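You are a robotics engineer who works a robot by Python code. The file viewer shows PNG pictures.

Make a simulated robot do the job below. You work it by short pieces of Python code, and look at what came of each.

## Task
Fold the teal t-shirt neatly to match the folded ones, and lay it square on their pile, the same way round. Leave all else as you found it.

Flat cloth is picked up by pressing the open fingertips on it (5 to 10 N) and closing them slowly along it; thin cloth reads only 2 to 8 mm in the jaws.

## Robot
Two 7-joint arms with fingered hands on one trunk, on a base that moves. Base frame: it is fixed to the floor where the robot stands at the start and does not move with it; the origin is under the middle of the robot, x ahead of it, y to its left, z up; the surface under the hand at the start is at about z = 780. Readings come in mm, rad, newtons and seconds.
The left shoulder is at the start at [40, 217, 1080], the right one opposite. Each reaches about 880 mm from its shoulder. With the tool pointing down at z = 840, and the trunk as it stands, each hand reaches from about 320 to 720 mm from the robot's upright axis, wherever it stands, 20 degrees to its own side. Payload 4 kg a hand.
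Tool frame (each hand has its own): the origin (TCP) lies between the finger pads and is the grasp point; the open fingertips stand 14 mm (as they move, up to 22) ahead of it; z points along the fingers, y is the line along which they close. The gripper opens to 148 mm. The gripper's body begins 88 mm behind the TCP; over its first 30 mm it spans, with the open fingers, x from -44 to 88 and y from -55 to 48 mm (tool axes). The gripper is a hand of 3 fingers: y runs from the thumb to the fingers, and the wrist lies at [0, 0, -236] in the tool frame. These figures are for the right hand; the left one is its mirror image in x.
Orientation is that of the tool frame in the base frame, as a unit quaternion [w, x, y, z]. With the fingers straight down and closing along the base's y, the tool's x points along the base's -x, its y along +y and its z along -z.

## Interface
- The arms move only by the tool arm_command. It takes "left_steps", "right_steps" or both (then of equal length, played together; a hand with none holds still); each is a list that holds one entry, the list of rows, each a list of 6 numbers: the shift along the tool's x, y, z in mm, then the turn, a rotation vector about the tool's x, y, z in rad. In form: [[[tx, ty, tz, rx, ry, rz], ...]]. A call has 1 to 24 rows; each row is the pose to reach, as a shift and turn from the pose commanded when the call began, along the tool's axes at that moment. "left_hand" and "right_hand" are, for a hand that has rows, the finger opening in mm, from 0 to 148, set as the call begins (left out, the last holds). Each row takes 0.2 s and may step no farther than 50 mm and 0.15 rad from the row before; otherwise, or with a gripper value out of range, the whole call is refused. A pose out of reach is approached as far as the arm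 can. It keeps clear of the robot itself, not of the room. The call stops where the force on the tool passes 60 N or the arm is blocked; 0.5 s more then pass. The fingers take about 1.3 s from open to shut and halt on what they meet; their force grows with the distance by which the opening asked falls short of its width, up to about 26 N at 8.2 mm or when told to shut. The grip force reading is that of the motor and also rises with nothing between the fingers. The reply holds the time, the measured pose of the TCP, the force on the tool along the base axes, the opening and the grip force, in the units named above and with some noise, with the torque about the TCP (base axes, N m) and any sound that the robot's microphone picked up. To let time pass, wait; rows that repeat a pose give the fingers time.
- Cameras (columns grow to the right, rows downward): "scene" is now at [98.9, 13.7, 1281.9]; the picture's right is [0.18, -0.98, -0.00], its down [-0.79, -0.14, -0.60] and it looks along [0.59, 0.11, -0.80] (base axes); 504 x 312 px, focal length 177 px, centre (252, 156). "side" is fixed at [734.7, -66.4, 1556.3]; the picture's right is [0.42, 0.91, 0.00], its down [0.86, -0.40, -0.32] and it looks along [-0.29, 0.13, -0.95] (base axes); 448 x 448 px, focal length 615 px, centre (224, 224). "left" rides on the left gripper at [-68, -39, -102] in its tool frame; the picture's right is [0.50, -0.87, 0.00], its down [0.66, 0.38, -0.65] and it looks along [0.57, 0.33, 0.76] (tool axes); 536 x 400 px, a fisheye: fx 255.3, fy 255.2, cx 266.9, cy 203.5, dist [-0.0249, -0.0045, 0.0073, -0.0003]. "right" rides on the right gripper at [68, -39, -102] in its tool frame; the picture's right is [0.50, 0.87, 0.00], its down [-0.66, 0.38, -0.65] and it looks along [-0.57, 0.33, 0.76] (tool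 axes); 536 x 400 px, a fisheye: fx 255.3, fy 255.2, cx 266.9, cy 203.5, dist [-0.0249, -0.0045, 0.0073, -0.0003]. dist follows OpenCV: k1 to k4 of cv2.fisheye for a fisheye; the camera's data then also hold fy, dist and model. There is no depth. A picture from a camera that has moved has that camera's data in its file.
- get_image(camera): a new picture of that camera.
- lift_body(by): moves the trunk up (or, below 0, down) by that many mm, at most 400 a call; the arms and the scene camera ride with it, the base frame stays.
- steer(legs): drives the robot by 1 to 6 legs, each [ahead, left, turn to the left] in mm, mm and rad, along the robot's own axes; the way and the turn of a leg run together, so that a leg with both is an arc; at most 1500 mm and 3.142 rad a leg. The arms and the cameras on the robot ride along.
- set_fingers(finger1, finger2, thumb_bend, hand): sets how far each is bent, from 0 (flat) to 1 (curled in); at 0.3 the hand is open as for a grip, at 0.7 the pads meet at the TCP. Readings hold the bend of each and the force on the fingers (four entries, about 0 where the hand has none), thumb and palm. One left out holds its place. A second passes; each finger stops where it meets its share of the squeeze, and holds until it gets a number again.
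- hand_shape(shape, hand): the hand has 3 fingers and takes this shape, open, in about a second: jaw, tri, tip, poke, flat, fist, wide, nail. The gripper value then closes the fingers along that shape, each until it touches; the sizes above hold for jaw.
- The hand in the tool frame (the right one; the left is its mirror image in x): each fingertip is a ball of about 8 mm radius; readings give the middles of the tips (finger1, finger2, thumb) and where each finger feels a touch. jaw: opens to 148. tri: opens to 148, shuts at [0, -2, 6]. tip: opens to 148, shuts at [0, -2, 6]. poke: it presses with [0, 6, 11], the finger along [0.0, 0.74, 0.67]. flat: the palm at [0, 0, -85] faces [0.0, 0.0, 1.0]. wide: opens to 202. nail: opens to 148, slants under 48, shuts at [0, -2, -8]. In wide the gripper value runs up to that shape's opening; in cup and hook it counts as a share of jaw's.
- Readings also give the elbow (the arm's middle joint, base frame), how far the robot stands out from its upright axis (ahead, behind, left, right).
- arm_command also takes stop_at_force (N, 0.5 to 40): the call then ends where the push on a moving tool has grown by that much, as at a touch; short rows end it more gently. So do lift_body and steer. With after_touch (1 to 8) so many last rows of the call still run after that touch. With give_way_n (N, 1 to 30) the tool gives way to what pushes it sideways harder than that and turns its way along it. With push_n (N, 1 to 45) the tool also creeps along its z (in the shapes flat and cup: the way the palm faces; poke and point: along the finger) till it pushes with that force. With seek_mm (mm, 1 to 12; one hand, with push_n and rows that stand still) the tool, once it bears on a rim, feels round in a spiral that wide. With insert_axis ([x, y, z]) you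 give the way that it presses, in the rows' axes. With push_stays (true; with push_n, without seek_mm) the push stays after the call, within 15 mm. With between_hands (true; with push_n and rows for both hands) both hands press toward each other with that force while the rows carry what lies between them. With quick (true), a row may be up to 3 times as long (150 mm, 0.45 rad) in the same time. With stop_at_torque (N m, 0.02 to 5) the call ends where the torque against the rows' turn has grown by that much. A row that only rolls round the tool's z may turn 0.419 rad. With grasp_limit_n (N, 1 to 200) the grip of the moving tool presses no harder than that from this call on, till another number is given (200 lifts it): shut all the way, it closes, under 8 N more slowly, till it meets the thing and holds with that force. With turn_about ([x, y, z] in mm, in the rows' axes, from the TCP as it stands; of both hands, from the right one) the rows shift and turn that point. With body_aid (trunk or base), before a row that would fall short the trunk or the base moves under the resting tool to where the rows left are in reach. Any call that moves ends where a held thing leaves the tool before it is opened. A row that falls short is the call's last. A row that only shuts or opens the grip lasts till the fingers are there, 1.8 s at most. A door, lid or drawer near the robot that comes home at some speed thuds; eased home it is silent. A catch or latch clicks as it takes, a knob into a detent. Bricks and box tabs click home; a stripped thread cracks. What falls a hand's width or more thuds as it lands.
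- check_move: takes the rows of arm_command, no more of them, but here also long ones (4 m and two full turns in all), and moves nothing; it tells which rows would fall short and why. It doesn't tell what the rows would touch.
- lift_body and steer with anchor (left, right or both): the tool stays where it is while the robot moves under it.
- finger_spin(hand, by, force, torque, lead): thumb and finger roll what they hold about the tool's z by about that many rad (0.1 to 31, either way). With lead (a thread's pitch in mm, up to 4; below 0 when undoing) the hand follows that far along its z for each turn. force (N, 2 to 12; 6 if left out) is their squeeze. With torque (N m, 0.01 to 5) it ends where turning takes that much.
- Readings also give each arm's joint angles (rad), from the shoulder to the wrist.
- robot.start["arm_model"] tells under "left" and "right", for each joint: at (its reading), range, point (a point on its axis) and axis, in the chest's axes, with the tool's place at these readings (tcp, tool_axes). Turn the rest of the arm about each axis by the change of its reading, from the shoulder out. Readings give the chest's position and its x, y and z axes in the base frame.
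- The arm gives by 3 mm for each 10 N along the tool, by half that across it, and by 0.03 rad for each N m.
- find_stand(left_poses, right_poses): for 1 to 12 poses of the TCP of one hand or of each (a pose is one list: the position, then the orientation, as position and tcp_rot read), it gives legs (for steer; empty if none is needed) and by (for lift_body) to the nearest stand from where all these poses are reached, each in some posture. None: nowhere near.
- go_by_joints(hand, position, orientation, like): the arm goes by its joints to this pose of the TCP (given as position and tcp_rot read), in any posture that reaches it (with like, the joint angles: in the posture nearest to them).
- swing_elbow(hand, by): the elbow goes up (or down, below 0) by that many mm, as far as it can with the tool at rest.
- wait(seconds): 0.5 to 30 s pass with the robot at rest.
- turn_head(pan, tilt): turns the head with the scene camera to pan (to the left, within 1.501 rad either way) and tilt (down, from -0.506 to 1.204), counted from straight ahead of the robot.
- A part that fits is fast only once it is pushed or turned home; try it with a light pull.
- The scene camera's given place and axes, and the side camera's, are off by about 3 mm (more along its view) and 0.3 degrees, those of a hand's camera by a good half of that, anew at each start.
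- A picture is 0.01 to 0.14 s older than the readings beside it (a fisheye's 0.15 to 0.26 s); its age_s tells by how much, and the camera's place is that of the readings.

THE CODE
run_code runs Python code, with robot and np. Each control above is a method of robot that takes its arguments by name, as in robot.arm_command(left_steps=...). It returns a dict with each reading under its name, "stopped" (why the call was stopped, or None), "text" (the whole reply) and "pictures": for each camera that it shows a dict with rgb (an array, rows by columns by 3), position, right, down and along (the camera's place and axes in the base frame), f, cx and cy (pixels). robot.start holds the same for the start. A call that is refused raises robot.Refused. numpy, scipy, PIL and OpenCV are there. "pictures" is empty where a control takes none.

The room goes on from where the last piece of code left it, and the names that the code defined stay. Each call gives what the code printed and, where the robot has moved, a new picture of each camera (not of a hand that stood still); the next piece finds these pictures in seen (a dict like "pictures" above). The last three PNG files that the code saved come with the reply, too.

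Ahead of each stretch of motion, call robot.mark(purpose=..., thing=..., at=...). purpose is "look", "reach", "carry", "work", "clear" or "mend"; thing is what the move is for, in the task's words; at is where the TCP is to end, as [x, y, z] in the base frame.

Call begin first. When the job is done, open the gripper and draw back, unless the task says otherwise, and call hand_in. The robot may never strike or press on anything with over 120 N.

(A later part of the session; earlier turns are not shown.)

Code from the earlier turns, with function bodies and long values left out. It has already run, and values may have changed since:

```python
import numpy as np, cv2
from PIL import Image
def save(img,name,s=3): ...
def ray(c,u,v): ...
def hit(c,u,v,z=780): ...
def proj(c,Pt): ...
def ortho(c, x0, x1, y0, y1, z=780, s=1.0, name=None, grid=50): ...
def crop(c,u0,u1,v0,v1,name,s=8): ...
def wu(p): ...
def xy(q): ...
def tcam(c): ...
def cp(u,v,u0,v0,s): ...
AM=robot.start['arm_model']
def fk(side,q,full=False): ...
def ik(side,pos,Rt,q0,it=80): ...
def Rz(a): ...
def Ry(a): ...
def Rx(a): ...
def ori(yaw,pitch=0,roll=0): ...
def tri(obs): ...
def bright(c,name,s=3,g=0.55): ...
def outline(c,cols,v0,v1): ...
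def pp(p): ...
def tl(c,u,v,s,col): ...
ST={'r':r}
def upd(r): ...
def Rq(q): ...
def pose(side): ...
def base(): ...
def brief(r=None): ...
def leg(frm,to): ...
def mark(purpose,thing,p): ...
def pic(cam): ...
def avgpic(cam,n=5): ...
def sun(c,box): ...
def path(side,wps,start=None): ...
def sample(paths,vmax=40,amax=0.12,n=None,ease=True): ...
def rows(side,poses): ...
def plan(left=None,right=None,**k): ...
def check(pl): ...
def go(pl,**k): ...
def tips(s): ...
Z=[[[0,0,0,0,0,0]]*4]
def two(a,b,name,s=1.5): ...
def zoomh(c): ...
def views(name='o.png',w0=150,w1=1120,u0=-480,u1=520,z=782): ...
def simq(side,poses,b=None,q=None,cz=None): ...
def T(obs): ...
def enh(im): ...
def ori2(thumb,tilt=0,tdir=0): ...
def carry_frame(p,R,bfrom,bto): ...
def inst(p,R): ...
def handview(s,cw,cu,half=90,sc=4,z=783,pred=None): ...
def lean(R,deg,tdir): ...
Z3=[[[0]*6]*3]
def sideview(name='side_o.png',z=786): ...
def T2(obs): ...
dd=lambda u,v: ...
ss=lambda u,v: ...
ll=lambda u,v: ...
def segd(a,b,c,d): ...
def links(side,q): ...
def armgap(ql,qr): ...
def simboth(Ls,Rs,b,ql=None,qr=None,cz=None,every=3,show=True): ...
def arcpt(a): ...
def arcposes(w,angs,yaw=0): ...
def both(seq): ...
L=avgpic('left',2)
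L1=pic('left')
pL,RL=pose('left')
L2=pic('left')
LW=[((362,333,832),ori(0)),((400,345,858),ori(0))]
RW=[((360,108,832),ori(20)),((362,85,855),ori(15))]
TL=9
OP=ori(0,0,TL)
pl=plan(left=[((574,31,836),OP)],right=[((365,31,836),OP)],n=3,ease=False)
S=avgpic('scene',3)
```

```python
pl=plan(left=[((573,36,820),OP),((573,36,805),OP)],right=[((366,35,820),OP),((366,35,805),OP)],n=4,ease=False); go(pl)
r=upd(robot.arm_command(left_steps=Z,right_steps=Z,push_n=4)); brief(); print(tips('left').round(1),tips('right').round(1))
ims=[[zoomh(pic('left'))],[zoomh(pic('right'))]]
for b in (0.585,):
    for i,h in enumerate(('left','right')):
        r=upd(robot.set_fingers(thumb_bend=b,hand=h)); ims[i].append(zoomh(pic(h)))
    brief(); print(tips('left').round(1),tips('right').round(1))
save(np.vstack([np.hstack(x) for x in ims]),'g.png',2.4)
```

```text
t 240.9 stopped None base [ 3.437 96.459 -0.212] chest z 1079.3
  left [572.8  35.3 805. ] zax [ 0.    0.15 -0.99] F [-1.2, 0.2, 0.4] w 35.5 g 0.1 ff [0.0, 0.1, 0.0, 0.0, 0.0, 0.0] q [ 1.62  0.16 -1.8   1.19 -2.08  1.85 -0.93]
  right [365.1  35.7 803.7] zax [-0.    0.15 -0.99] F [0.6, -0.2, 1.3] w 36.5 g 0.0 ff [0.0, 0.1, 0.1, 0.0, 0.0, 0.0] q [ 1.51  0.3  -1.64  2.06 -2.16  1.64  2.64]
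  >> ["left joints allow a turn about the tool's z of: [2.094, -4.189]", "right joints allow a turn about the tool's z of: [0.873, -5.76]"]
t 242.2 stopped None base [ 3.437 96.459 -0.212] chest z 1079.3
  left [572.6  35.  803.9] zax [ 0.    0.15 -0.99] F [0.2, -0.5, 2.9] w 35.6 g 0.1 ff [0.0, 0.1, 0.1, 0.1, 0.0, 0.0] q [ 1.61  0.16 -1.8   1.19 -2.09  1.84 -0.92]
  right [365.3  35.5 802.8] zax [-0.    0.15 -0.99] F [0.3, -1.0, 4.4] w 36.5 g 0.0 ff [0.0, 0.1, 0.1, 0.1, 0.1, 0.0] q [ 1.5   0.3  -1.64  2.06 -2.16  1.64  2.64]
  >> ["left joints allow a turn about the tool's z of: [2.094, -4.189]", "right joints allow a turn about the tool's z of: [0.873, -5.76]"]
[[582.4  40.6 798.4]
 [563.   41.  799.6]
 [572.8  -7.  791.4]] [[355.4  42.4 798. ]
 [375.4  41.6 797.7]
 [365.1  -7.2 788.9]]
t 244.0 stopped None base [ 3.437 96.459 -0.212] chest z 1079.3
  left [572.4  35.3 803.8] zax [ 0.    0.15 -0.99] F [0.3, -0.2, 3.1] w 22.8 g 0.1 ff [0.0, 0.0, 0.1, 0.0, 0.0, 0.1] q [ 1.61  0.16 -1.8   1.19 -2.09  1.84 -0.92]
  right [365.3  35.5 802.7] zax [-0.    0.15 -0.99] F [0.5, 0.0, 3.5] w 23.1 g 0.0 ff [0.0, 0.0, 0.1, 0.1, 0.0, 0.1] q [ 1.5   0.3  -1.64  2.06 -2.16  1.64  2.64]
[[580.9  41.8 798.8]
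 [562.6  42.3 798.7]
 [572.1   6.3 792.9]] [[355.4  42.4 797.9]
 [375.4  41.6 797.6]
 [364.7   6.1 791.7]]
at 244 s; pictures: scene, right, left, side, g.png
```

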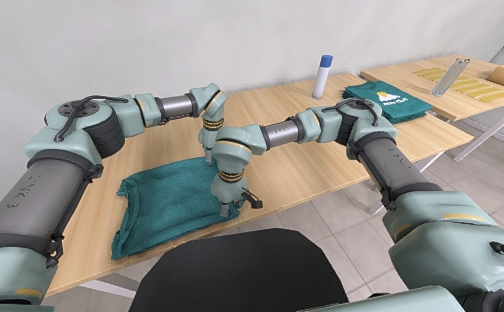

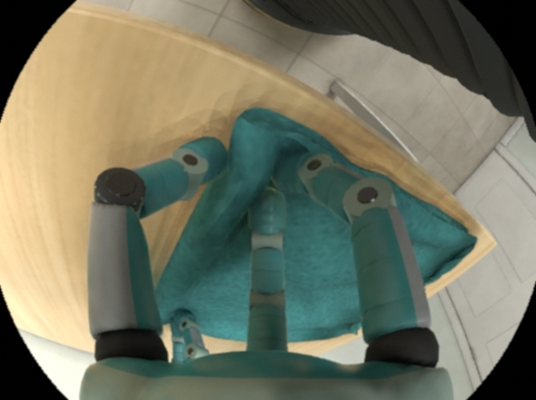

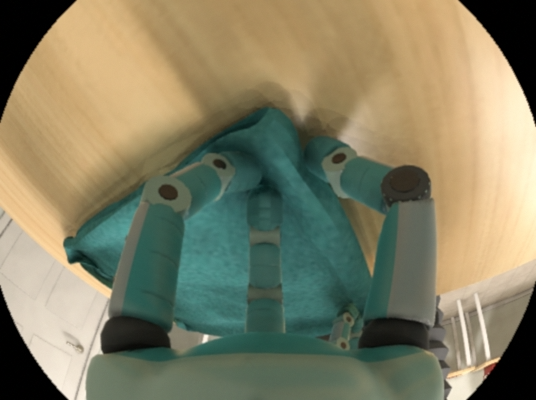

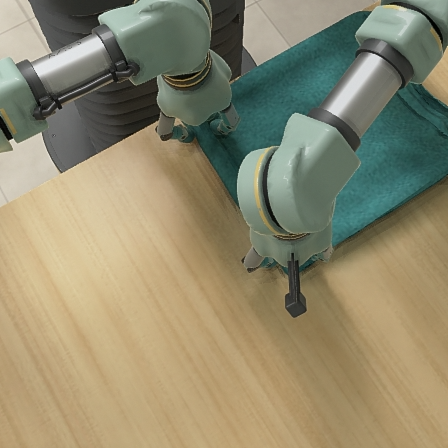

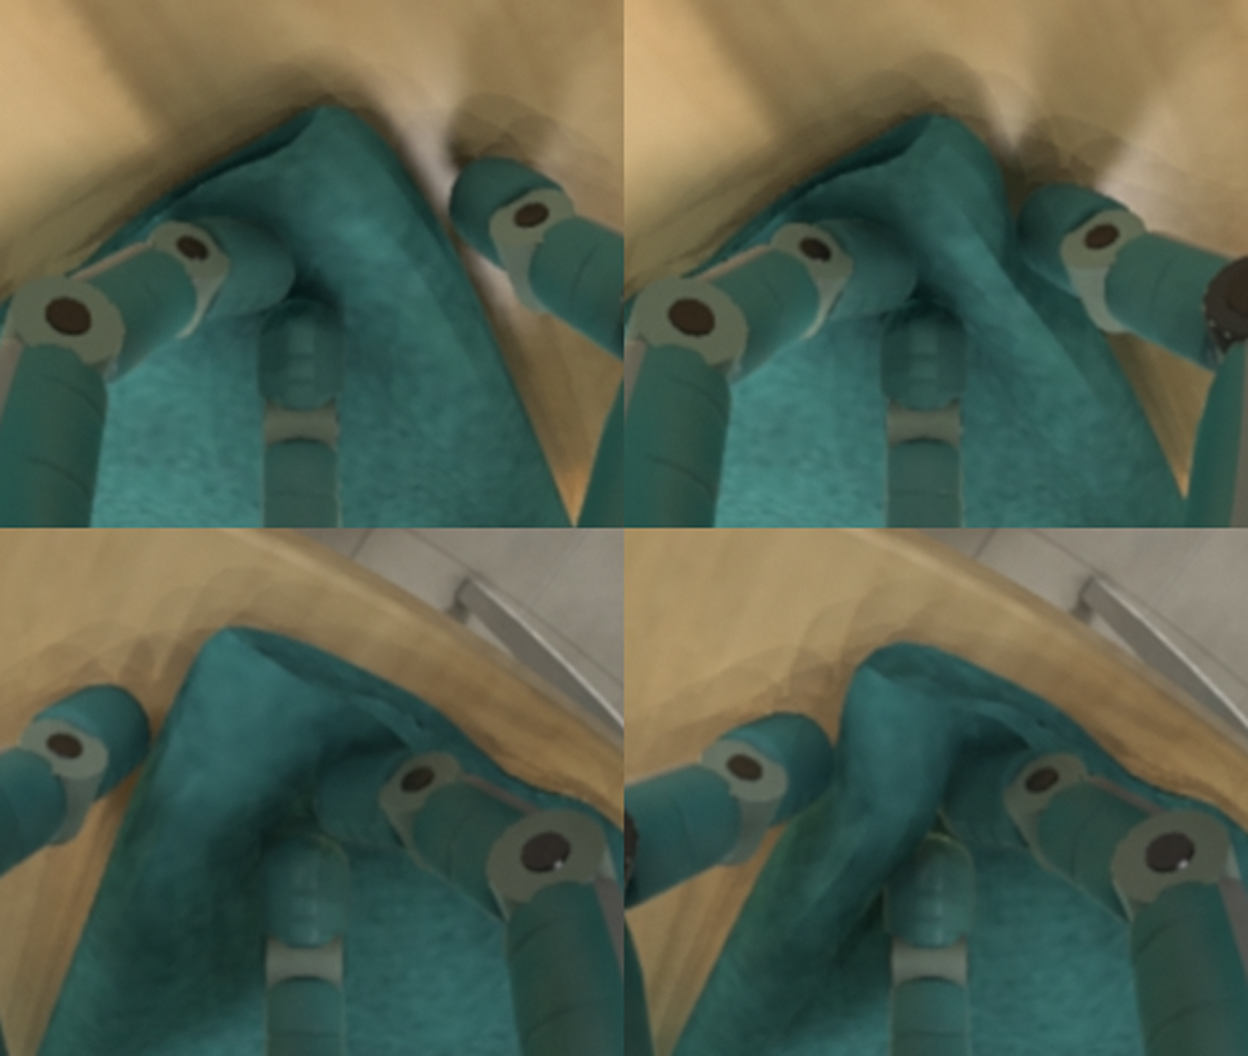

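```python
ims=[[],[]]
for i,h in enumerate(('left','right')):
    r=upd(robot.set_fingers(thumb_bend=0.66,hand=h)); ims[i].append(zoomh(pic(h)))
brief(); print(tips('left').round(1),tips('right').round(1))
r=upd(robot.arm_command(left_steps=Z3,right_steps=Z3,left_hand=0,right_hand=0,grasp_limit_n=18)); brief(); print(tips('left').round(1),tips('right').round(1))
for i,h in enumerate(('left','right')): ims[i].append(zoomh(pic(h)))
mark('carry','folded teal t-shirt',[515,-912,860])
pl=plan(left=[((573,42,855),OP)],right=[((365,42,855),OP)],n=5); r=go(pl)
for i,h in enumerate(('left','right')): ims[i].append(zoomh(pic(h)))
save(np.vstack([np.hstack(x) for x in ims]),'g.png',2)
```

```text
t 245.8 stopped None base [ 3.437 96.459 -0.212] chest z 1079.3
  left [572.3  35.  803.5] zax [ 0.    0.15 -0.99] F [0.6, -0.9, 2.4] w 13.4 g 0.0 ff [0.0, 0.0, 0.1, 0.0, 0.0, 0.1] q [ 1.61  0.16 -1.8   1.19 -2.09  1.84 -0.92]
  right [365.6  35.2 802.6] zax [ 0.    0.15 -0.99] F [1.0, -1.1, 3.5] w 13.4 g 0.0 ff [0.0, 0.0, 0.0, 0.0, 0.0, 0.1] q [ 1.5   0.3  -1.64  2.06 -2.16  1.64  2.64]
[[581.4  43.1 798. ]
 [561.8  43.  798.7]
 [572.4  17.8 793.6]] [[356.1  43.1 798.4]
 [376.6  42.8 797.5]
 [365.9  17.1 793.2]]
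t 247.8 stopped None base [ 3.437 96.459 -0.212] chest z 1079.3
  left [572.   34.8 804. ] zax [-0.    0.15 -0.99] F [0.5, -0.6, 3.9] w 3.1 g 18.1 ff [0.0, 0.1, 0.0, 0.1, 0.1, 0.1] q [ 1.61  0.16 -1.8   1.19 -2.08  1.84 -0.92]
  right [365.5  35.2 803.1] zax [ 0.    0.15 -0.99] F [0.7, 0.8, 4.5] w 5.1 g 17.8 ff [0.0, 0.1, 0.0, 0.0, 0.1, 0.0] q [ 1.5   0.3  -1.64  2.06 -2.16  1.64  2.64]
  >> ["left joints allow a turn about the tool's z of: [2.094, -4.189]", "right joints allow a turn about the tool's z of: [0.873, -5.76]"]
[[576.   38.9 797.3]
 [566.   38.9 797.4]
 [571.8  18.8 794.1]] [[361.5  39.1 798.2]
 [371.   39.4 797.5]
 [365.5  20.3 795.4]]
t 249.5 stopped None base [ 3.437 96.459 -0.212] chest z 1079.3
  left [572.4  42.5 853.4] zax [ 0.    0.16 -0.99] F [-0.8, 0.5, -0.2] w 3.0 g 17.8 ff [0.0, 0.0, 0.0, 0.0, 0.0, 0.0] q [ 1.71  0.17 -1.8   1.22 -2.04  1.92 -0.96]
  right [365.4  42.7 853.3] zax [-0.01  0.15 -0.99] F [0.6, 0.3, -0.8] w 4.8 g 18.0 ff [0.0, 0.1, 0.0, 0.0, 0.0, 0.0] q [ 1.59  0.28 -1.56  2.06 -2.06  1.71  2.61]
  >> ["left joints allow a turn about the tool's z of: [2.094, -4.363]", "right joints allow a turn about the tool's z of: [0.873, -5.76]"]
at 251 s; pictures: scene, right, left, side, g.png
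```

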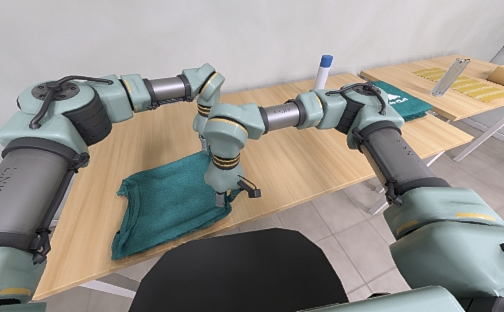

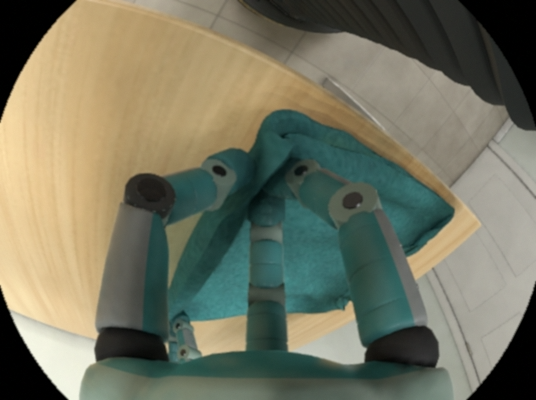

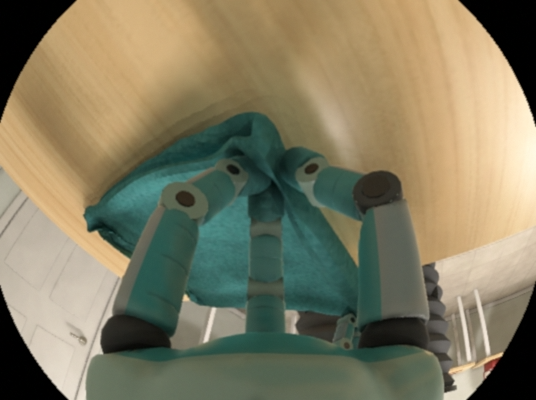

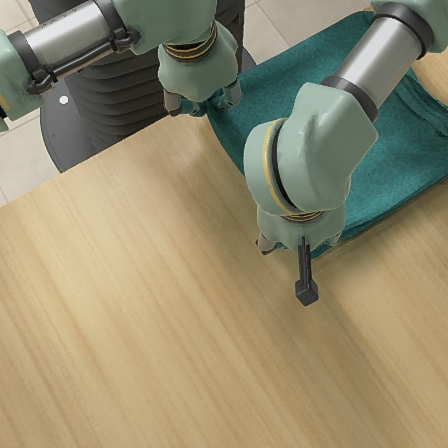

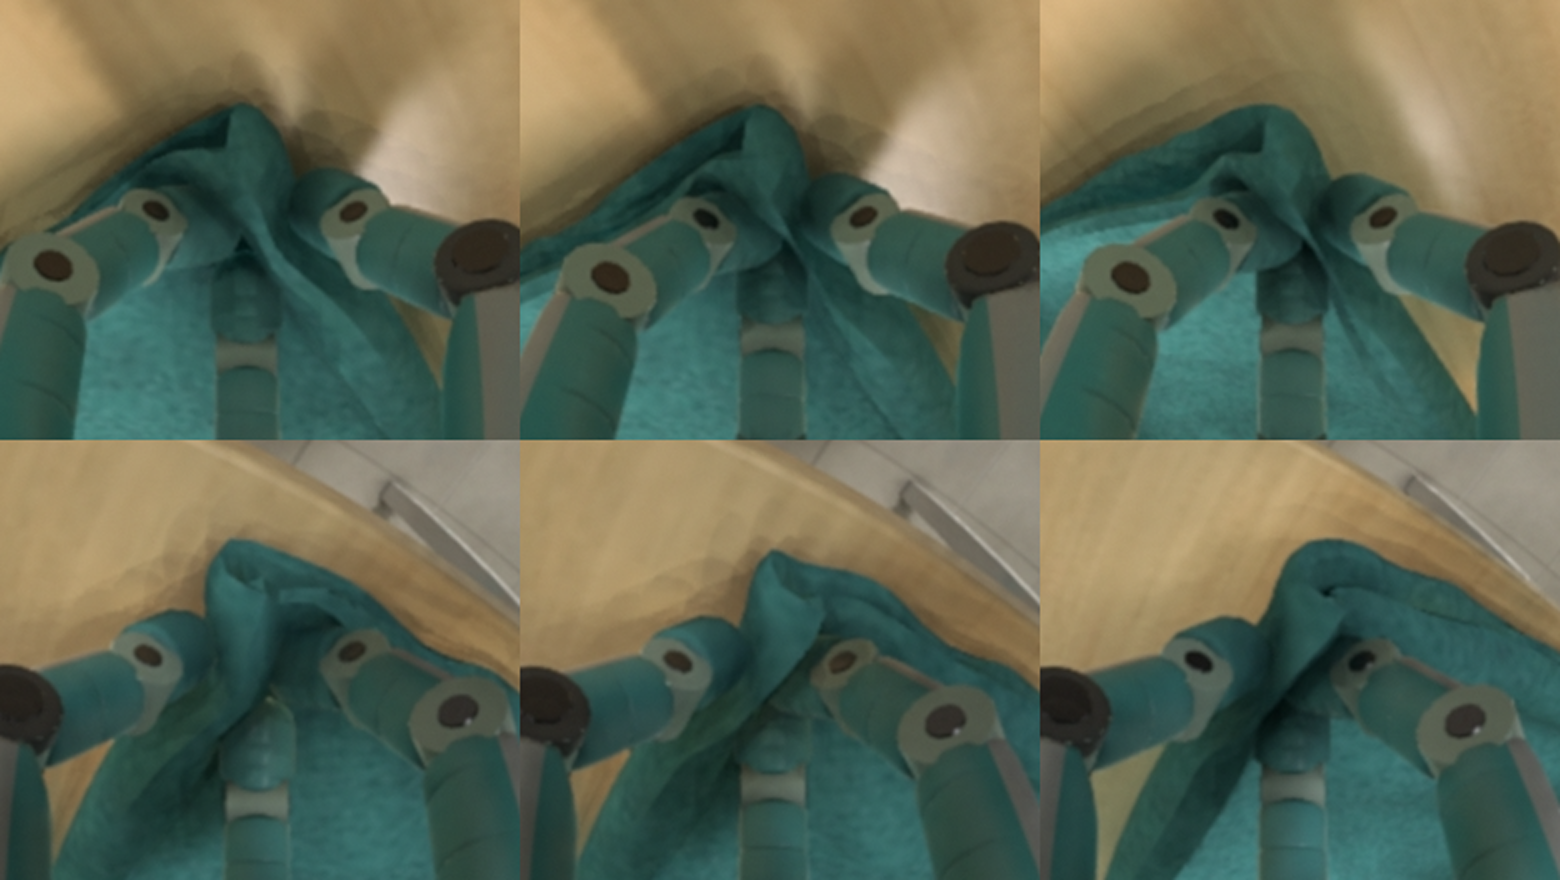

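```python
print(brief())
```

```text
t 249.5 stopped None base [ 3.437 96.459 -0.212] chest z 1079.3
  left [572.4  42.5 853.4] zax [ 0.    0.16 -0.99] F [-0.8, 0.5, -0.2] w 3.0 g 17.8 ff [0.0, 0.0, 0.0, 0.0, 0.0, 0.0] q [ 1.71  0.17 -1.8   1.22 -2.04  1.92 -0.96]
  right [365.4  42.7 853.3] zax [-0.01  0.15 -0.99] F [0.6, 0.3, -0.8] w 4.8 g 18.0 ff [0.0, 0.1, 0.0, 0.0, 0.0, 0.0] q [ 1.59  0.28 -1.56  2.06 -2.06  1.71  2.61]
  >> ["left joints allow a turn about the tool's z of: [2.094, -4.363]", "right joints allow a turn about the tool's z of: [0.873, -5.76]"]
None
at 251 s; pictures: none, as the robot has not moved
```

```python
D=pic('side'); S=pic('scene'); L=pic('left'); R=pic('right')
save(D['rgb'],'a.png',2); save(S['rgb'],'b.png',2)
save(np.hstack([L['rgb'],R['rgb']]),'c.png',1.5)
```

```text
at 251 s; pictures: a.png, b.png, c.png
```

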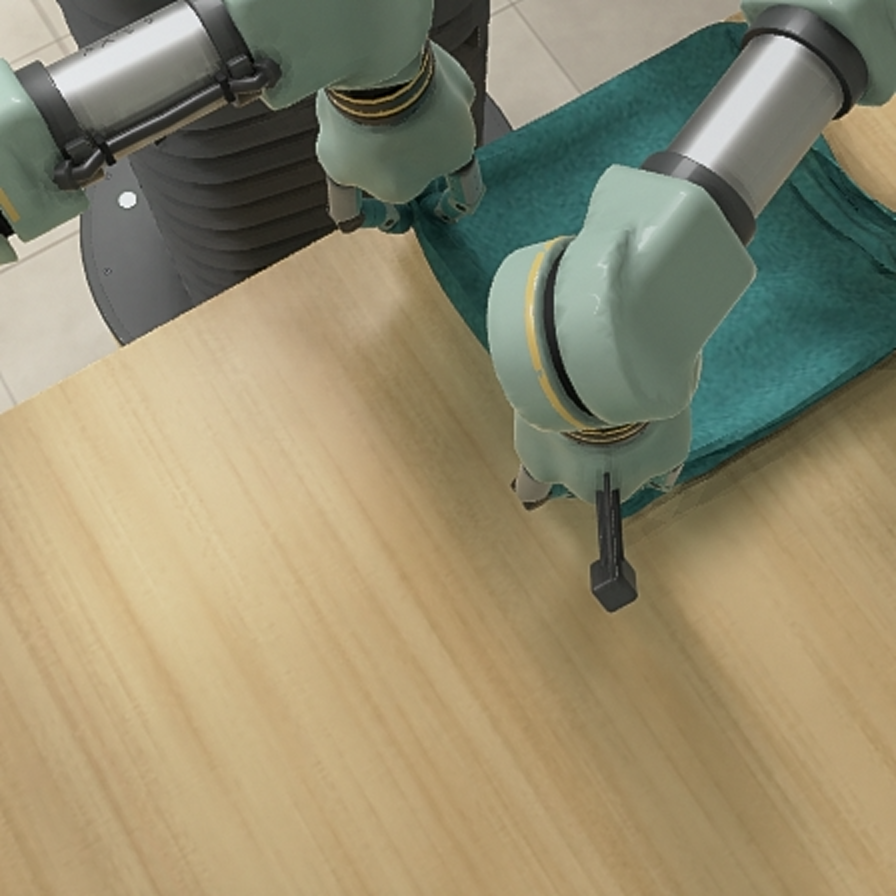

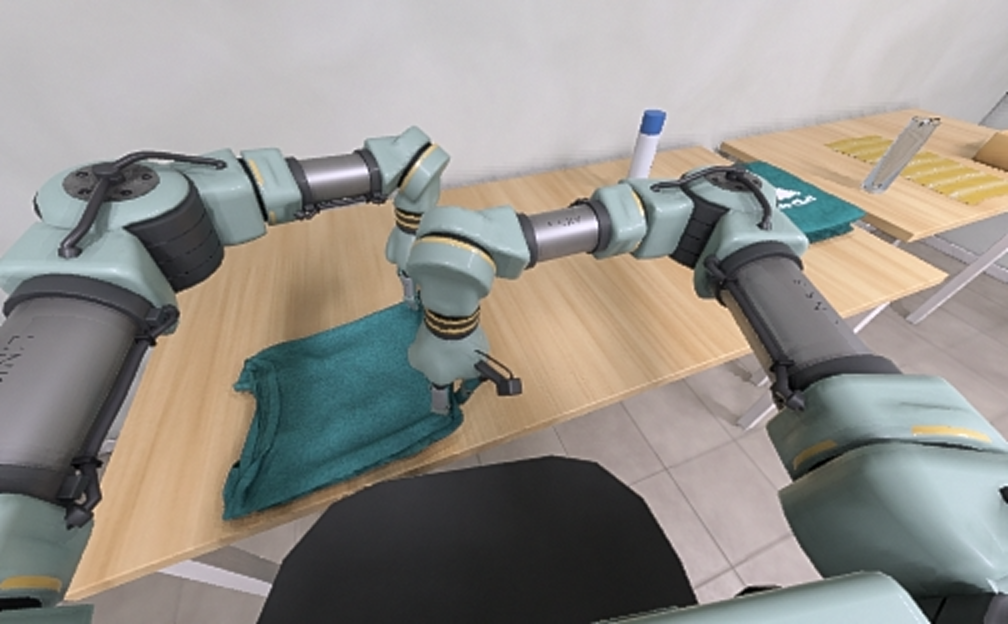

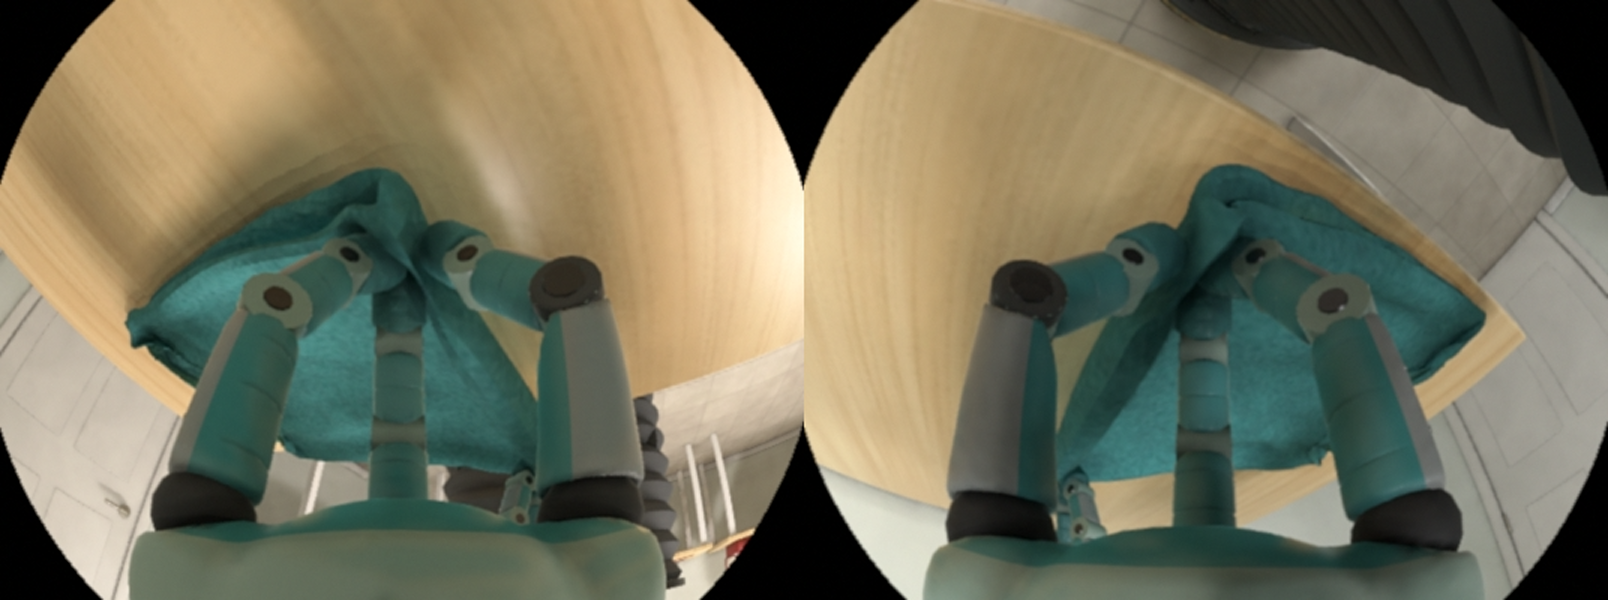

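```python
print(ST['r']['text'])
def pair(M,yaw,pitch,half=104,roll=0):
    d=Rz(np.radians(yaw))@np.array([1.,0,0])
    R=Rz(np.radians(yaw-90))@ori(90,pitch,0)
    return (np.array(M)+half*d,R),(np.array(M)-half*d,R)
b=base()
cz=1329
# turn
Ls=[];Rs=[]
pl0,Rl0=pose('left'); pr0,Rr0=pose('right')
M0=(pl0+pr0)/2+[0,0,250]
Mend=np.array([b[0]+500*np.cos(b[2]),b[1]+500*np.sin(b[2]),1225])
for t in np.linspace(0,1,22):
    yaw=t*(90+np.degrees(b[2])); 
    M=M0+(Mend-M0)*t; M[2]=M0[2]+(Mend[2]-M0[2])*min(1,t*3)
    l,r_=pair(M,yaw,40*t)
    Rx9=Rx(np.radians(9*(1-t)))
    Ls.append((l[0],Rx9@l[1])); Rs.append((r_[0],Rx9@r_[1]))
ql,qr,e,g=simboth(Ls,Rs,b,cz=cz); print(e,g)
b2=np.array([50,-912,0])
Ls=[];Rs=[]
for t in np.linspace(0,1,10):
    l,r_=pair([550+320*t,-912,1225-30*t],90,40+15*t); Ls.append(l);Rs.append(r_)
for t in np.linspace(0,1,13)[1:]:
    l,r_=pair([870-350*t,-912,860+335*(1-t)**1.0],90,55-20*t); Ls.append(l);Rs.append(r_)
ql2,qr2,e,g=simboth(Ls,Rs,b2,ql,qr,cz=cz); print(e,g)
print(AM['left']['range'],AM['right']['range'])
```

```text
clock: 249.5
left_position: [562.2, 115.8, 853.4]
left_tcp_rot: [-0.005, -0.062, 0.995, 0.08]
left_contact_force: [-0.8, 0.5, -0.2]
left_wrist_torque: [0.04, 0.0, 0.02]
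left_grip_width: 3.0
left_finger_force: 17.8
left_shape: jaw
left_bend: [0.71, 0.7, 0.66]
left_finger forces: [0.0, 0.0, 0.0, 0.0, 0.0, 0.0]
left_fingertips: [[-4.0, 3.1, 7.2], [6.0, 3.0, 7.2], [-0.3, -17.1, 5.4]]
left_joint angles: [1.712, 0.173, -1.803, 1.218, -2.044, 1.918, -0.965]
left_elbow: [409.6, 312.4, 1125.6]
right_position: [356.9, 89.4, 853.3]
right_tcp_rot: [-0.01, -0.067, 0.995, 0.076]
right_contact_force: [0.6, 0.3, -0.8]
right_wrist_torque: [-0.03, 0.02, 0.02]
right_grip_width: 4.8
right_finger_force: 18.0
right_shape: jaw
right_bend: [0.71, 0.7, 0.66]
right_finger forces: [0.0, 0.1, 0.0, 0.0, 0.0, 0.0]
right_fingertips: [[4.0, 3.1, 5.4], [-5.5, 3.3, 6.2], [-0.1, -15.9, 5.3]]
right_joint angles: [1.588, 0.278, -1.559, 2.056, -2.063, 1.709, 2.611]
right_elbow: [362.5, -223.7, 1085.6]
left joints allow a turn about the tool's z of: [2.094, -4.363]
right joints allow a turn about the tool's z of: [0.873, -5.76]
trunk travel left (down, up): [-249.0, 256.0]
robot x, y, heading: [-9.0, 96.1, -0.083]
stands out: [677.0, 276.0, 325.0, 345.0]
chest position: [-6.3, 93.0, 1079.3]
chest axes: [[0.9966, -0.0816, -0.0051], [0.0816, 0.9967, -0.0001], [0.0051, -0.0004, 1.0]]
head pan, tilt: [-0.15, 0.798]
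0 [ 573.   43. 1103.] L [ 1.7   0.16 -1.81  1.17 -2.04  1.91 -0.99] 0 R [ 1.58  0.29 -1.57  2.04 -2.07  1.7   2.6 ] 0 gap 185
3 [ 574.   55. 1155.] L [ 1.75  0.28 -1.7   1.29 -2.03  1.91 -0.78] 0 R [ 1.76  0.28 -1.59  2.02 -1.97  1.8   2.33] 0 gap 200
6 [ 572.   67. 1208.] L [ 1.8   0.39 -1.6   1.42 -2.03  1.91 -0.56] 0 R [ 1.93  0.29 -1.62  1.99 -1.91  1.88  2.06] 0 gap 208
9 [ 566.   78. 1225.] L [ 1.78  0.49 -1.51  1.59 -2.09  1.86 -0.26] 0 R [ 2.03  0.3  -1.69  2.01 -1.95  1.89  1.84] 0 gap 208
12 [ 556.   86. 1225.] L [ 1.74  0.57 -1.44  1.78 -2.19  1.81  0.06] 0 R [ 2.07  0.33 -1.76  2.07 -2.04  1.85  1.69] 0 gap 208
15 [ 544.   92. 1225.] L [ 1.71  0.62 -1.41  1.97 -2.35  1.82  0.38] 0 R [ 2.11  0.36 -1.83  2.14 -2.15  1.78  1.57] 0 gap 208
18 [ 530.   94. 1225.] L [ 1.71  0.62 -1.43  2.13 -2.53  1.9   0.69] 0 R [ 2.12  0.42 -1.89  2.2  -2.28  1.69  1.47] 0 gap 208
21 [ 514.   93. 1225.] L [ 1.75  0.55 -1.51  2.25 -2.74  2.06  0.96] 0 R [ 2.11  0.5  -1.95  2.25 -2.43  1.56  1.36] 0 gap 208
21 [ 514.   93. 1225.] L [ 1.75  0.55 -1.51  2.25 -2.74  2.06  0.96] 0 R [ 2.11  0.5  -1.95  2.25 -2.43  1.56  1.36] 0 gap 208
0.13669413462411947 184.72796563032094
0 [ 550. -808. 1225.] L [ 1.75  0.55 -1.51  2.25 -2.74  2.06  0.96] 0 R [ 2.11  0.5  -1.95  2.25 -2.43  1.56  1.36] 0 gap 208
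3 [ 657. -808. 1215.] L [ 1.65  0.52 -1.52  1.92 -2.81  1.81  0.84] 0 R [ 2.    0.46 -1.99  1.92 -2.5   1.39  1.24] 0 gap 208
6 [ 763. -808. 1205.] L [ 1.56  0.42 -1.47  1.52 -2.82  1.53  0.73] 0 R [ 1.86  0.37 -1.97  1.52 -2.5   1.18  1.12] 0 gap 208
9 [ 870. -808. 1195.] L [ 1.49  0.21 -1.37  0.94 -2.76  1.15  0.59] 0 R [ 1.7   0.19 -1.9   0.94 -2.37  0.9   0.89] 0 gap 208
12 [ 782. -808. 1111.] L [ 1.47  0.38 -1.64  1.4  -2.83  1.28  0.93] 0 R [ 1.68  0.33 -2.    1.4  -2.64  1.07  1.22] 0 gap 208
15 [ 695. -808. 1028.] L [ 1.62  0.38 -2.12  1.69 -2.83  1.2   1.46] 0 R [ 1.67  0.34 -2.2   1.69 -2.8   1.15  1.55] 0 gap 208
18 [ 608. -808.  944.] L [ 1.72  0.16 -2.54  1.82 -2.83  1.07  2.  ] 7 R [ 1.72  0.16 -2.54  1.82 -2.82  1.07  2.  ] 7 gap 191
21 [ 520. -808.  860.] L [ 1.55  0.12 -2.54  1.84 -2.83  1.16  2.01] 18 R [ 1.55  0.11 -2.54  1.83 -2.82  1.15  2.01] 19 gap 160
21 [ 520. -808.  860.] L [ 1.55  0.12 -2.54  1.84 -2.83  1.16  2.01] 18 R [ 1.55  0.11 -2.54  1.83 -2.82  1.15  2.01] 19 gap 160
18.84205835762902 160.02803018015507
[[-1.15192, 2.96706], [-0.40143, 2.56563], [-2.56563, 2.56563], [0.03491, 2.51327], [-2.86234, 2.86234], [-2.86234, 2.86234], [-3.00197, 3.00197]] [[-1.15192, 2.96706], [-0.40143, 2.56563], [-2.56563, 2.56563], [0.03491, 2.51327], [-2.86234, 2.86234], [-2.86234, 2.86234], [-3.00197, 3.00197]]
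at 251 s; pictures: none, as the robot has not moved
```

```python
def fullsim(lift,p1=40,p2=55,p3=30,show=False,Mr=520):
    cz=1079.3+lift
    Ls=[];Rs=[]
    M0=(pl0+pr0)/2+[0,0,lift]
    Mend=np.array([b[0]+Mr*np.cos(b[2]),b[1]+Mr*np.sin(b[2]),1235])
    n0=int((1190-M0[2])/40)+1
    for t in np.linspace(0,1,n0):
        M=M0+[0,0,(1190-M0[2])*t]; l,r_=pair(M,0,0); Rx9=Rx(np.radians(9))
        Ls.append((l[0],Rx9@l[1])); Rs.append((r_[0],Rx9@r_[1]))
    M0=M
    for t in np.linspace(0,1,18)[1:]:
        yaw=t*(90+np.degrees(b[2])); 
        M=M0+(Mend-M0)*t; M[2]=M0[2]+(Mend[2]-M0[2])*min(1,t*4)
        l,r_=pair(M,yaw,p1*t)
        Rx9=Rx(np.radians(9*(1-t)))
        Ls.append((l[0],Rx9@l[1])); Rs.append((r_[0],Rx9@r_[1]))
    ql,qr,e,g=simboth(Ls,Rs,b,cz=cz,show=show); o=[round(e),round(g)]
    b2=np.array([50,-912,0])
    Ls=[];Rs=[]
    for t in np.linspace(0,1,10):
        l,r_=pair([50+Mr+(820-Mr)*t,-912,1235-40*t],90,p1+(p2-p1)*t); Ls.append(l);Rs.append(r_)
    for t in np.linspace(0,1,13)[1:]:
        a=t*np.pi/2
        l,r_=pair([870-350*t,-912,860+335*(1-t)],90,p2+(p3-p2)*t); Ls.append(l);Rs.append(r_)
    ql2,qr2,e,g=simboth(Ls,Rs,b2,ql,qr,cz=cz,show=show); o+=[round(e),round(g)]
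    return o,ql2.round(2),qr2.round(2)
for lift in (60,100,140,180):
    for p3 in (20,35):
        print(lift,p3,fullsim(lift,p3=p3))
fullsim(120,show=True)
```

```text
60 20 ([0, 125, 0, 208], array([ 1.5 ,  0.55, -1.69,  2.11, -2.61,  1.78,  1.06]), array([ 1.66,  0.51, -1.91,  2.11, -2.47,  1.56,  1.24]))
60 35 ([0, 125, 0, 208], array([ 1.79,  0.41, -2.19,  2.28, -2.83,  1.54,  1.66]), array([ 1.79,  0.4 , -2.2 ,  2.28, -2.83,  1.54,  1.67]))
100 20 ([0, 148, 0, 208], array([ 1.38,  0.54, -1.69,  2.08, -2.71,  1.77,  1.05]), array([ 1.59,  0.49, -1.95,  2.08, -2.54,  1.51,  1.28]))
100 35 ([0, 148, 2, 202], array([ 1.91,  0.17, -2.53,  2.22, -2.83,  1.24,  2.11]), array([ 1.92,  0.16, -2.54,  2.22, -2.83,  1.23,  2.12]))
140 20 ([0, 162, 0, 208], array([ 1.28,  0.54, -1.69,  2.03, -2.79,  1.73,  1.04]), array([ 1.52,  0.48, -2.  ,  2.03, -2.61,  1.46,  1.33]))
140 35 ([0, 162, 8, 188], array([ 1.82,  0.15, -2.54,  2.13, -2.83,  1.23,  2.09]), array([ 1.82,  0.15, -2.54,  2.13, -2.83,  1.23,  2.09]))
180 20 ([0, 170, 0, 208], array([ 1.23,  0.52, -1.74,  1.97, -2.83,  1.64,  1.09]), array([ 1.45,  0.45, -2.05,  1.97, -2.67,  1.39,  1.37]))
180 35 ([0, 170, 12, 176], array([ 1.72,  0.14, -2.54,  2.04, -2.83,  1.21,  2.06]), array([ 1.72,  0.13, -2.54,  2.04, -2.83,  1.21,  2.06]))
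0 [573.  43. 973.] L [ 1.7   0.16 -1.81  1.17 -2.04  1.91 -0.99] 0 R [ 1.58  0.29 -1.57  2.04 -2.07  1.7   2.6 ] 0 gap 185
3 [ 573.   43. 1103.] L [ 1.93  0.12 -1.83  1.06 -1.95  2.12 -1.2 ] 0 R [ 1.82  0.28 -1.41  1.95 -1.84  1.86  2.48] 0 gap 175
6 [ 575.   48. 1201.] L [ 2.09  0.07 -1.88  0.86 -1.9   2.28 -1.37] 0 R [ 2.04  0.26 -1.39  1.76 -1.72  2.03  2.19] 0 gap 166
9 [ 578.   62. 1232.] L [ 2.11  0.21 -1.74  0.98 -1.9   2.2  -1.04] 0 R [ 2.19  0.26 -1.51  1.68 -1.75  2.14  1.77] 0 gap 195
12 [ 575.   75. 1235.] L [ 2.07  0.37 -1.58  1.24 -1.94  2.06 -0.59] 0 R [ 2.26  0.28 -1.61  1.71 -1.82  2.13  1.49] 0 gap 208
15 [ 567.   84. 1235.] L [ 2.03  0.49 -1.47  1.5  -2.03  1.96 -0.15] 0 R [ 2.3   0.32 -1.68  1.78 -1.91  2.06  1.28] 0 gap 208
18 [ 554.   90. 1235.] L [ 2.01  0.55 -1.42  1.74 -2.17  1.92  0.26] 0 R [ 2.3   0.39 -1.71  1.87 -2.02  1.94  1.12] 0 gap 208
21 [ 539.   90. 1235.] L [ 2.04  0.55 -1.44  1.92 -2.35  1.98  0.64] 0 R [ 2.28  0.49 -1.73  1.95 -2.13  1.77  0.98] 0 gap 208
22 [ 534.   89. 1235.] L [ 2.05  0.53 -1.46  1.97 -2.41  2.02  0.75] 0 R [ 2.26  0.52 -1.73  1.97 -2.16  1.71  0.93] 0 gap 208
0 [ 570. -808. 1235.] L [ 2.05  0.53 -1.46  1.97 -2.41  2.02  0.75] 0 R [ 2.26  0.52 -1.73  1.97 -2.16  1.71  0.93] 0 gap 208
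3 [ 670. -808. 1222.] L [ 1.94  0.47 -1.5   1.71 -2.52  1.82  0.66] 0 R [ 2.13  0.46 -1.78  1.71 -2.27  1.55  0.85] 0 gap 208
6 [ 770. -808. 1208.] L [ 1.82  0.37 -1.48  1.36 -2.58  1.58  0.57] 0 R [ 1.99  0.36 -1.78  1.36 -2.32  1.35  0.75] 0 gap 208
9 [ 870. -808. 1195.] L [ 1.72  0.16 -1.4   0.81 -2.55  1.25  0.4 ] 0 R [ 1.83  0.16 -1.71  0.8  -2.26  1.1   0.53] 0 gap 208
12 [ 782. -808. 1111.] L [ 1.65  0.38 -1.5   1.38 -2.68  1.48  0.67] 0 R [ 1.83  0.36 -1.82  1.38 -2.44  1.26  0.88] 0 gap 208
15 [ 695. -808. 1028.] L [ 1.57  0.48 -1.58  1.74 -2.77  1.62  0.86] 0 R [ 1.78  0.45 -1.89  1.74 -2.57  1.38  1.11] 0 gap 208
18 [ 608. -808.  944.] L [ 1.54  0.52 -1.77  2.   -2.81  1.64  1.12] 0 R [ 1.69  0.48 -1.96  2.   -2.71  1.49  1.3 ] 0 gap 208
21 [ 520. -808.  860.] L [ 1.63  0.42 -2.18  2.17 -2.83  1.48  1.6 ] 0 R [ 1.65  0.41 -2.19  2.16 -2.82  1.46  1.62] 0 gap 208
21 [ 520. -808.  860.] L [ 1.63  0.42 -2.18  2.17 -2.83  1.48  1.6 ] 0 R [ 1.65  0.41 -2.19  2.16 -2.82  1.46  1.62] 0 gap 208
at 251 s; pictures: none, as the robot has not moved
```

```python
mark('carry','folded teal t-shirt',[572,42,988])
r=upd(robot.lift_body(by=135)); brief()
D=pic('side'); S=pic('scene'); L=pic('left'); R=pic('right')
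save(D['rgb'],'a.png',2); save(S['rgb'],'b.png',2)
save(np.hstack([L['rgb'],R['rgb']]),'c.png',1.5)
```

```text
t 253.2 stopped None base [ 3.437 96.459 -0.212] chest z 1213.0
  left [573.6  43.6 987.1] zax [-0.    0.16 -0.99] F [-0.3, 0.2, 0.1] w 3.0 g 18.0 ff [0.0, 0.0, 0.0, 0.1, 0.0, 0.0] q [ 1.71  0.18 -1.79  1.22 -2.06  1.92 -0.97]
  right [364.6  42.3 985.8] zax [-0.01  0.15 -0.99] F [0.8, 0.9, -1.0] w 4.8 g 18.2 ff [0.1, 0.0, 0.0, 0.0, 0.0, 0.0] q [ 1.59  0.28 -1.56  2.06 -2.06  1.7   2.62]
at 253 s; pictures: scene, right, left, side, a.png, b.png, c.png
```

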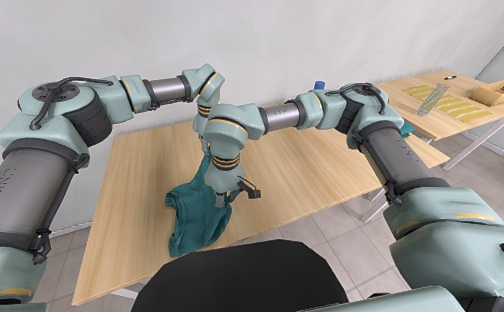

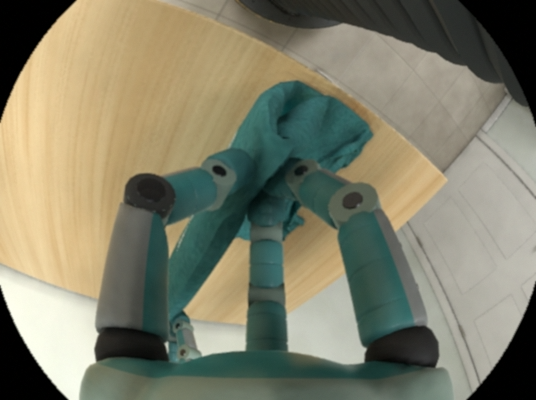

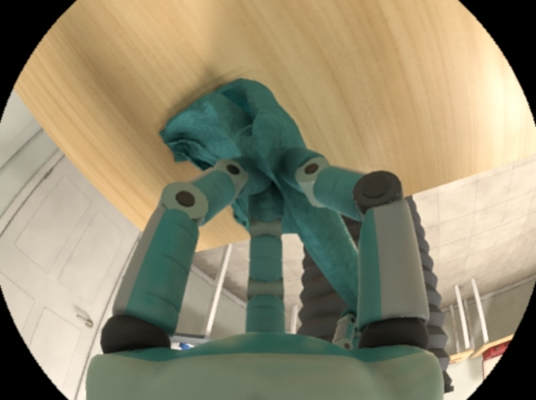

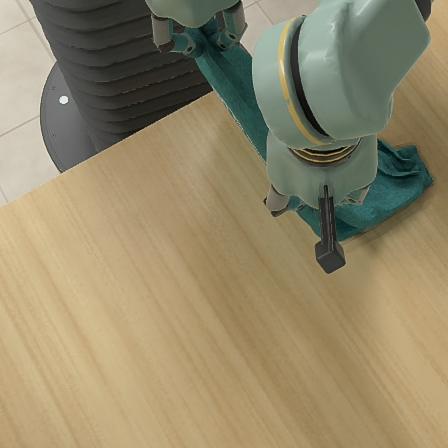

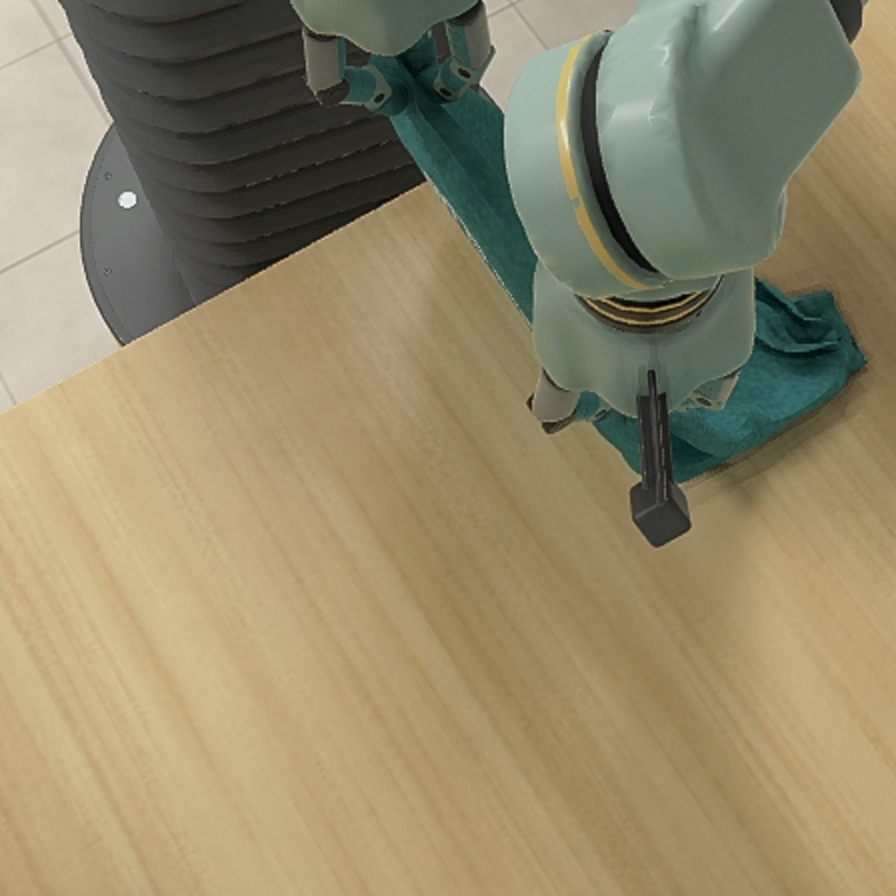

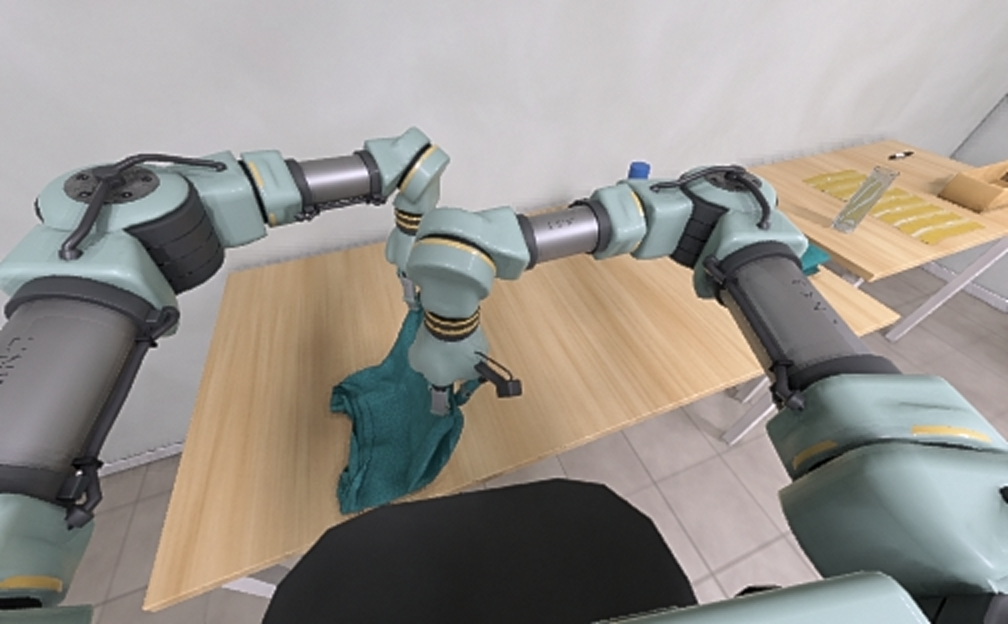

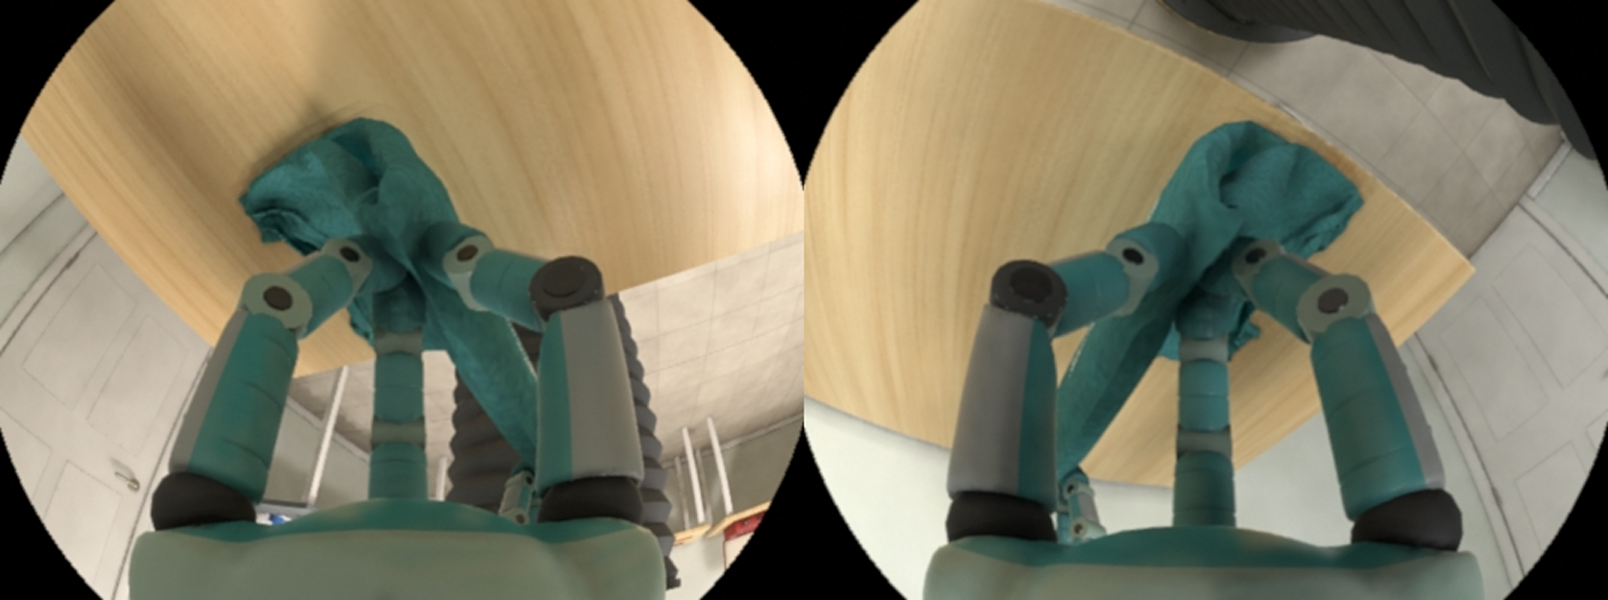

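```python
b=base(); pl0,Rl0=pose('left'); pr0,Rr0=pose('right')
M0=(pl0+pr0)/2; HALF=np.linalg.norm(pl0-pr0)/2; print(M0,HALF)
Mend=np.array([b[0]+520*np.cos(b[2]),b[1]+520*np.sin(b[2]),1230]); yend=90+np.degrees(b[2])
def pr(M,yaw,pitch,rl=0,half=None):
    l,r_=pair(M,yaw,pitch,half or HALF); X=Rx(np.radians(rl)); return (l[0],X@l[1]),(r_[0],X@r_[1])
W=[pr([469,62,1070],0,0,8),pr([469,72,1150],0,2,6)]
for t in (0.1,0.25,0.45,0.65,0.85,1.0):
    M=np.array([469,72,0])+(Mend-[469,72,0])*t; M[2]=1150+80*min(1,(t*4)**0.7)
    W.append(pr(M,yend*t,2+38*t,6*(1-t)))
pl=plan(left=[w[0] for w in W],right=[w[1] for w in W],vmax=30,amax=0.10)
print(len(pl['left']),[round(np.linalg.norm(a[0]-c[0]),1) for a,c in zip(pl['left'],pl['right'])])
check(pl)
simboth(pl['left'],pl['right'],b)
```

```text
[469.06809779  42.91447468 986.45      ] 104.50758345689559
24 [np.float64(209.0), np.float64(209.0), np.float64(209.0), np.float64(209.0), np.float64(209.0), np.float64(209.0), np.float64(209.0), np.float64(209.0), np.float64(208.8), np.float64(208.8), np.float64(209.0), np.float64(209.0), np.float64(208.9), np.float64(209.0), np.float64(209.1), np.float64(209.1), np.float64(209.1), np.float64(208.9), np.float64(208.7), np.float64(208.7), np.float64(209.2), np.float64(209.2), np.float64(209.0), np.float64(209.0)]
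24 rows: every row is in reach
left fingertips at the last pose, as now bent (base frame): [[519.0, 160.0, 1224.0], [518.0, 150.0, 1224.0], [533.0, 155.0, 1238.0]]
right fingertips at the last pose, as now bent (base frame): [[500.0, -57.0, 1225.0], [501.0, -47.0, 1225.0], [515.0, -55.0, 1237.0]]
0 [574.  46. 997.] L [ 1.71  0.17 -1.8   1.17 -2.04  1.93 -1.01] 0 R [ 1.6   0.28 -1.56  2.03 -2.04  1.71  2.58] 0 gap 183
3 [ 574.   62. 1072.] L [ 1.85  0.21 -1.79  1.2  -1.99  2.03 -1.09] 0 R [ 1.74  0.22 -1.46  1.97 -1.92  1.81  2.56] 0 gap 182
6 [ 574.   73. 1156.] L [ 1.98  0.25 -1.76  1.15 -1.93  2.12 -1.19] 0 R [ 1.94  0.14 -1.42  1.81 -1.8   1.96  2.41] 0 gap 176
9 [ 578.   83. 1222.] L [ 2.06  0.32 -1.68  1.13 -1.91  2.14 -1.  ] 0 R [ 2.16  0.17 -1.52  1.69 -1.75  2.11  1.92] 0 gap 195
12 [ 576.   91. 1230.] L [ 2.02  0.44 -1.54  1.32 -1.95  2.03 -0.6 ] 0 R [ 2.24  0.21 -1.61  1.72 -1.82  2.11  1.61] 0 gap 209
15 [ 569.   97. 1230.] L [ 1.97  0.54 -1.44  1.56 -2.04  1.94 -0.17] 0 R [ 2.28  0.27 -1.69  1.81 -1.91  2.04  1.39] 0 gap 209
18 [ 556.   97. 1230.] L [ 1.96  0.59 -1.39  1.78 -2.19  1.91  0.25] 0 R [ 2.29  0.36 -1.73  1.9  -2.02  1.91  1.21] 0 gap 209
21 [ 540.   93. 1230.] L [ 1.98  0.56 -1.41  1.96 -2.39  1.99  0.64] 0 R [ 2.26  0.48 -1.76  1.99 -2.14  1.75  1.05] 0 gap 209
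23 [ 534.   89. 1230.] L [ 2.    0.53 -1.44  2.01 -2.46  2.04  0.77] 0 R [ 2.25  0.52 -1.76  2.01 -2.18  1.67  0.99] 0 gap 209
at 253 s; pictures: scene, side
```

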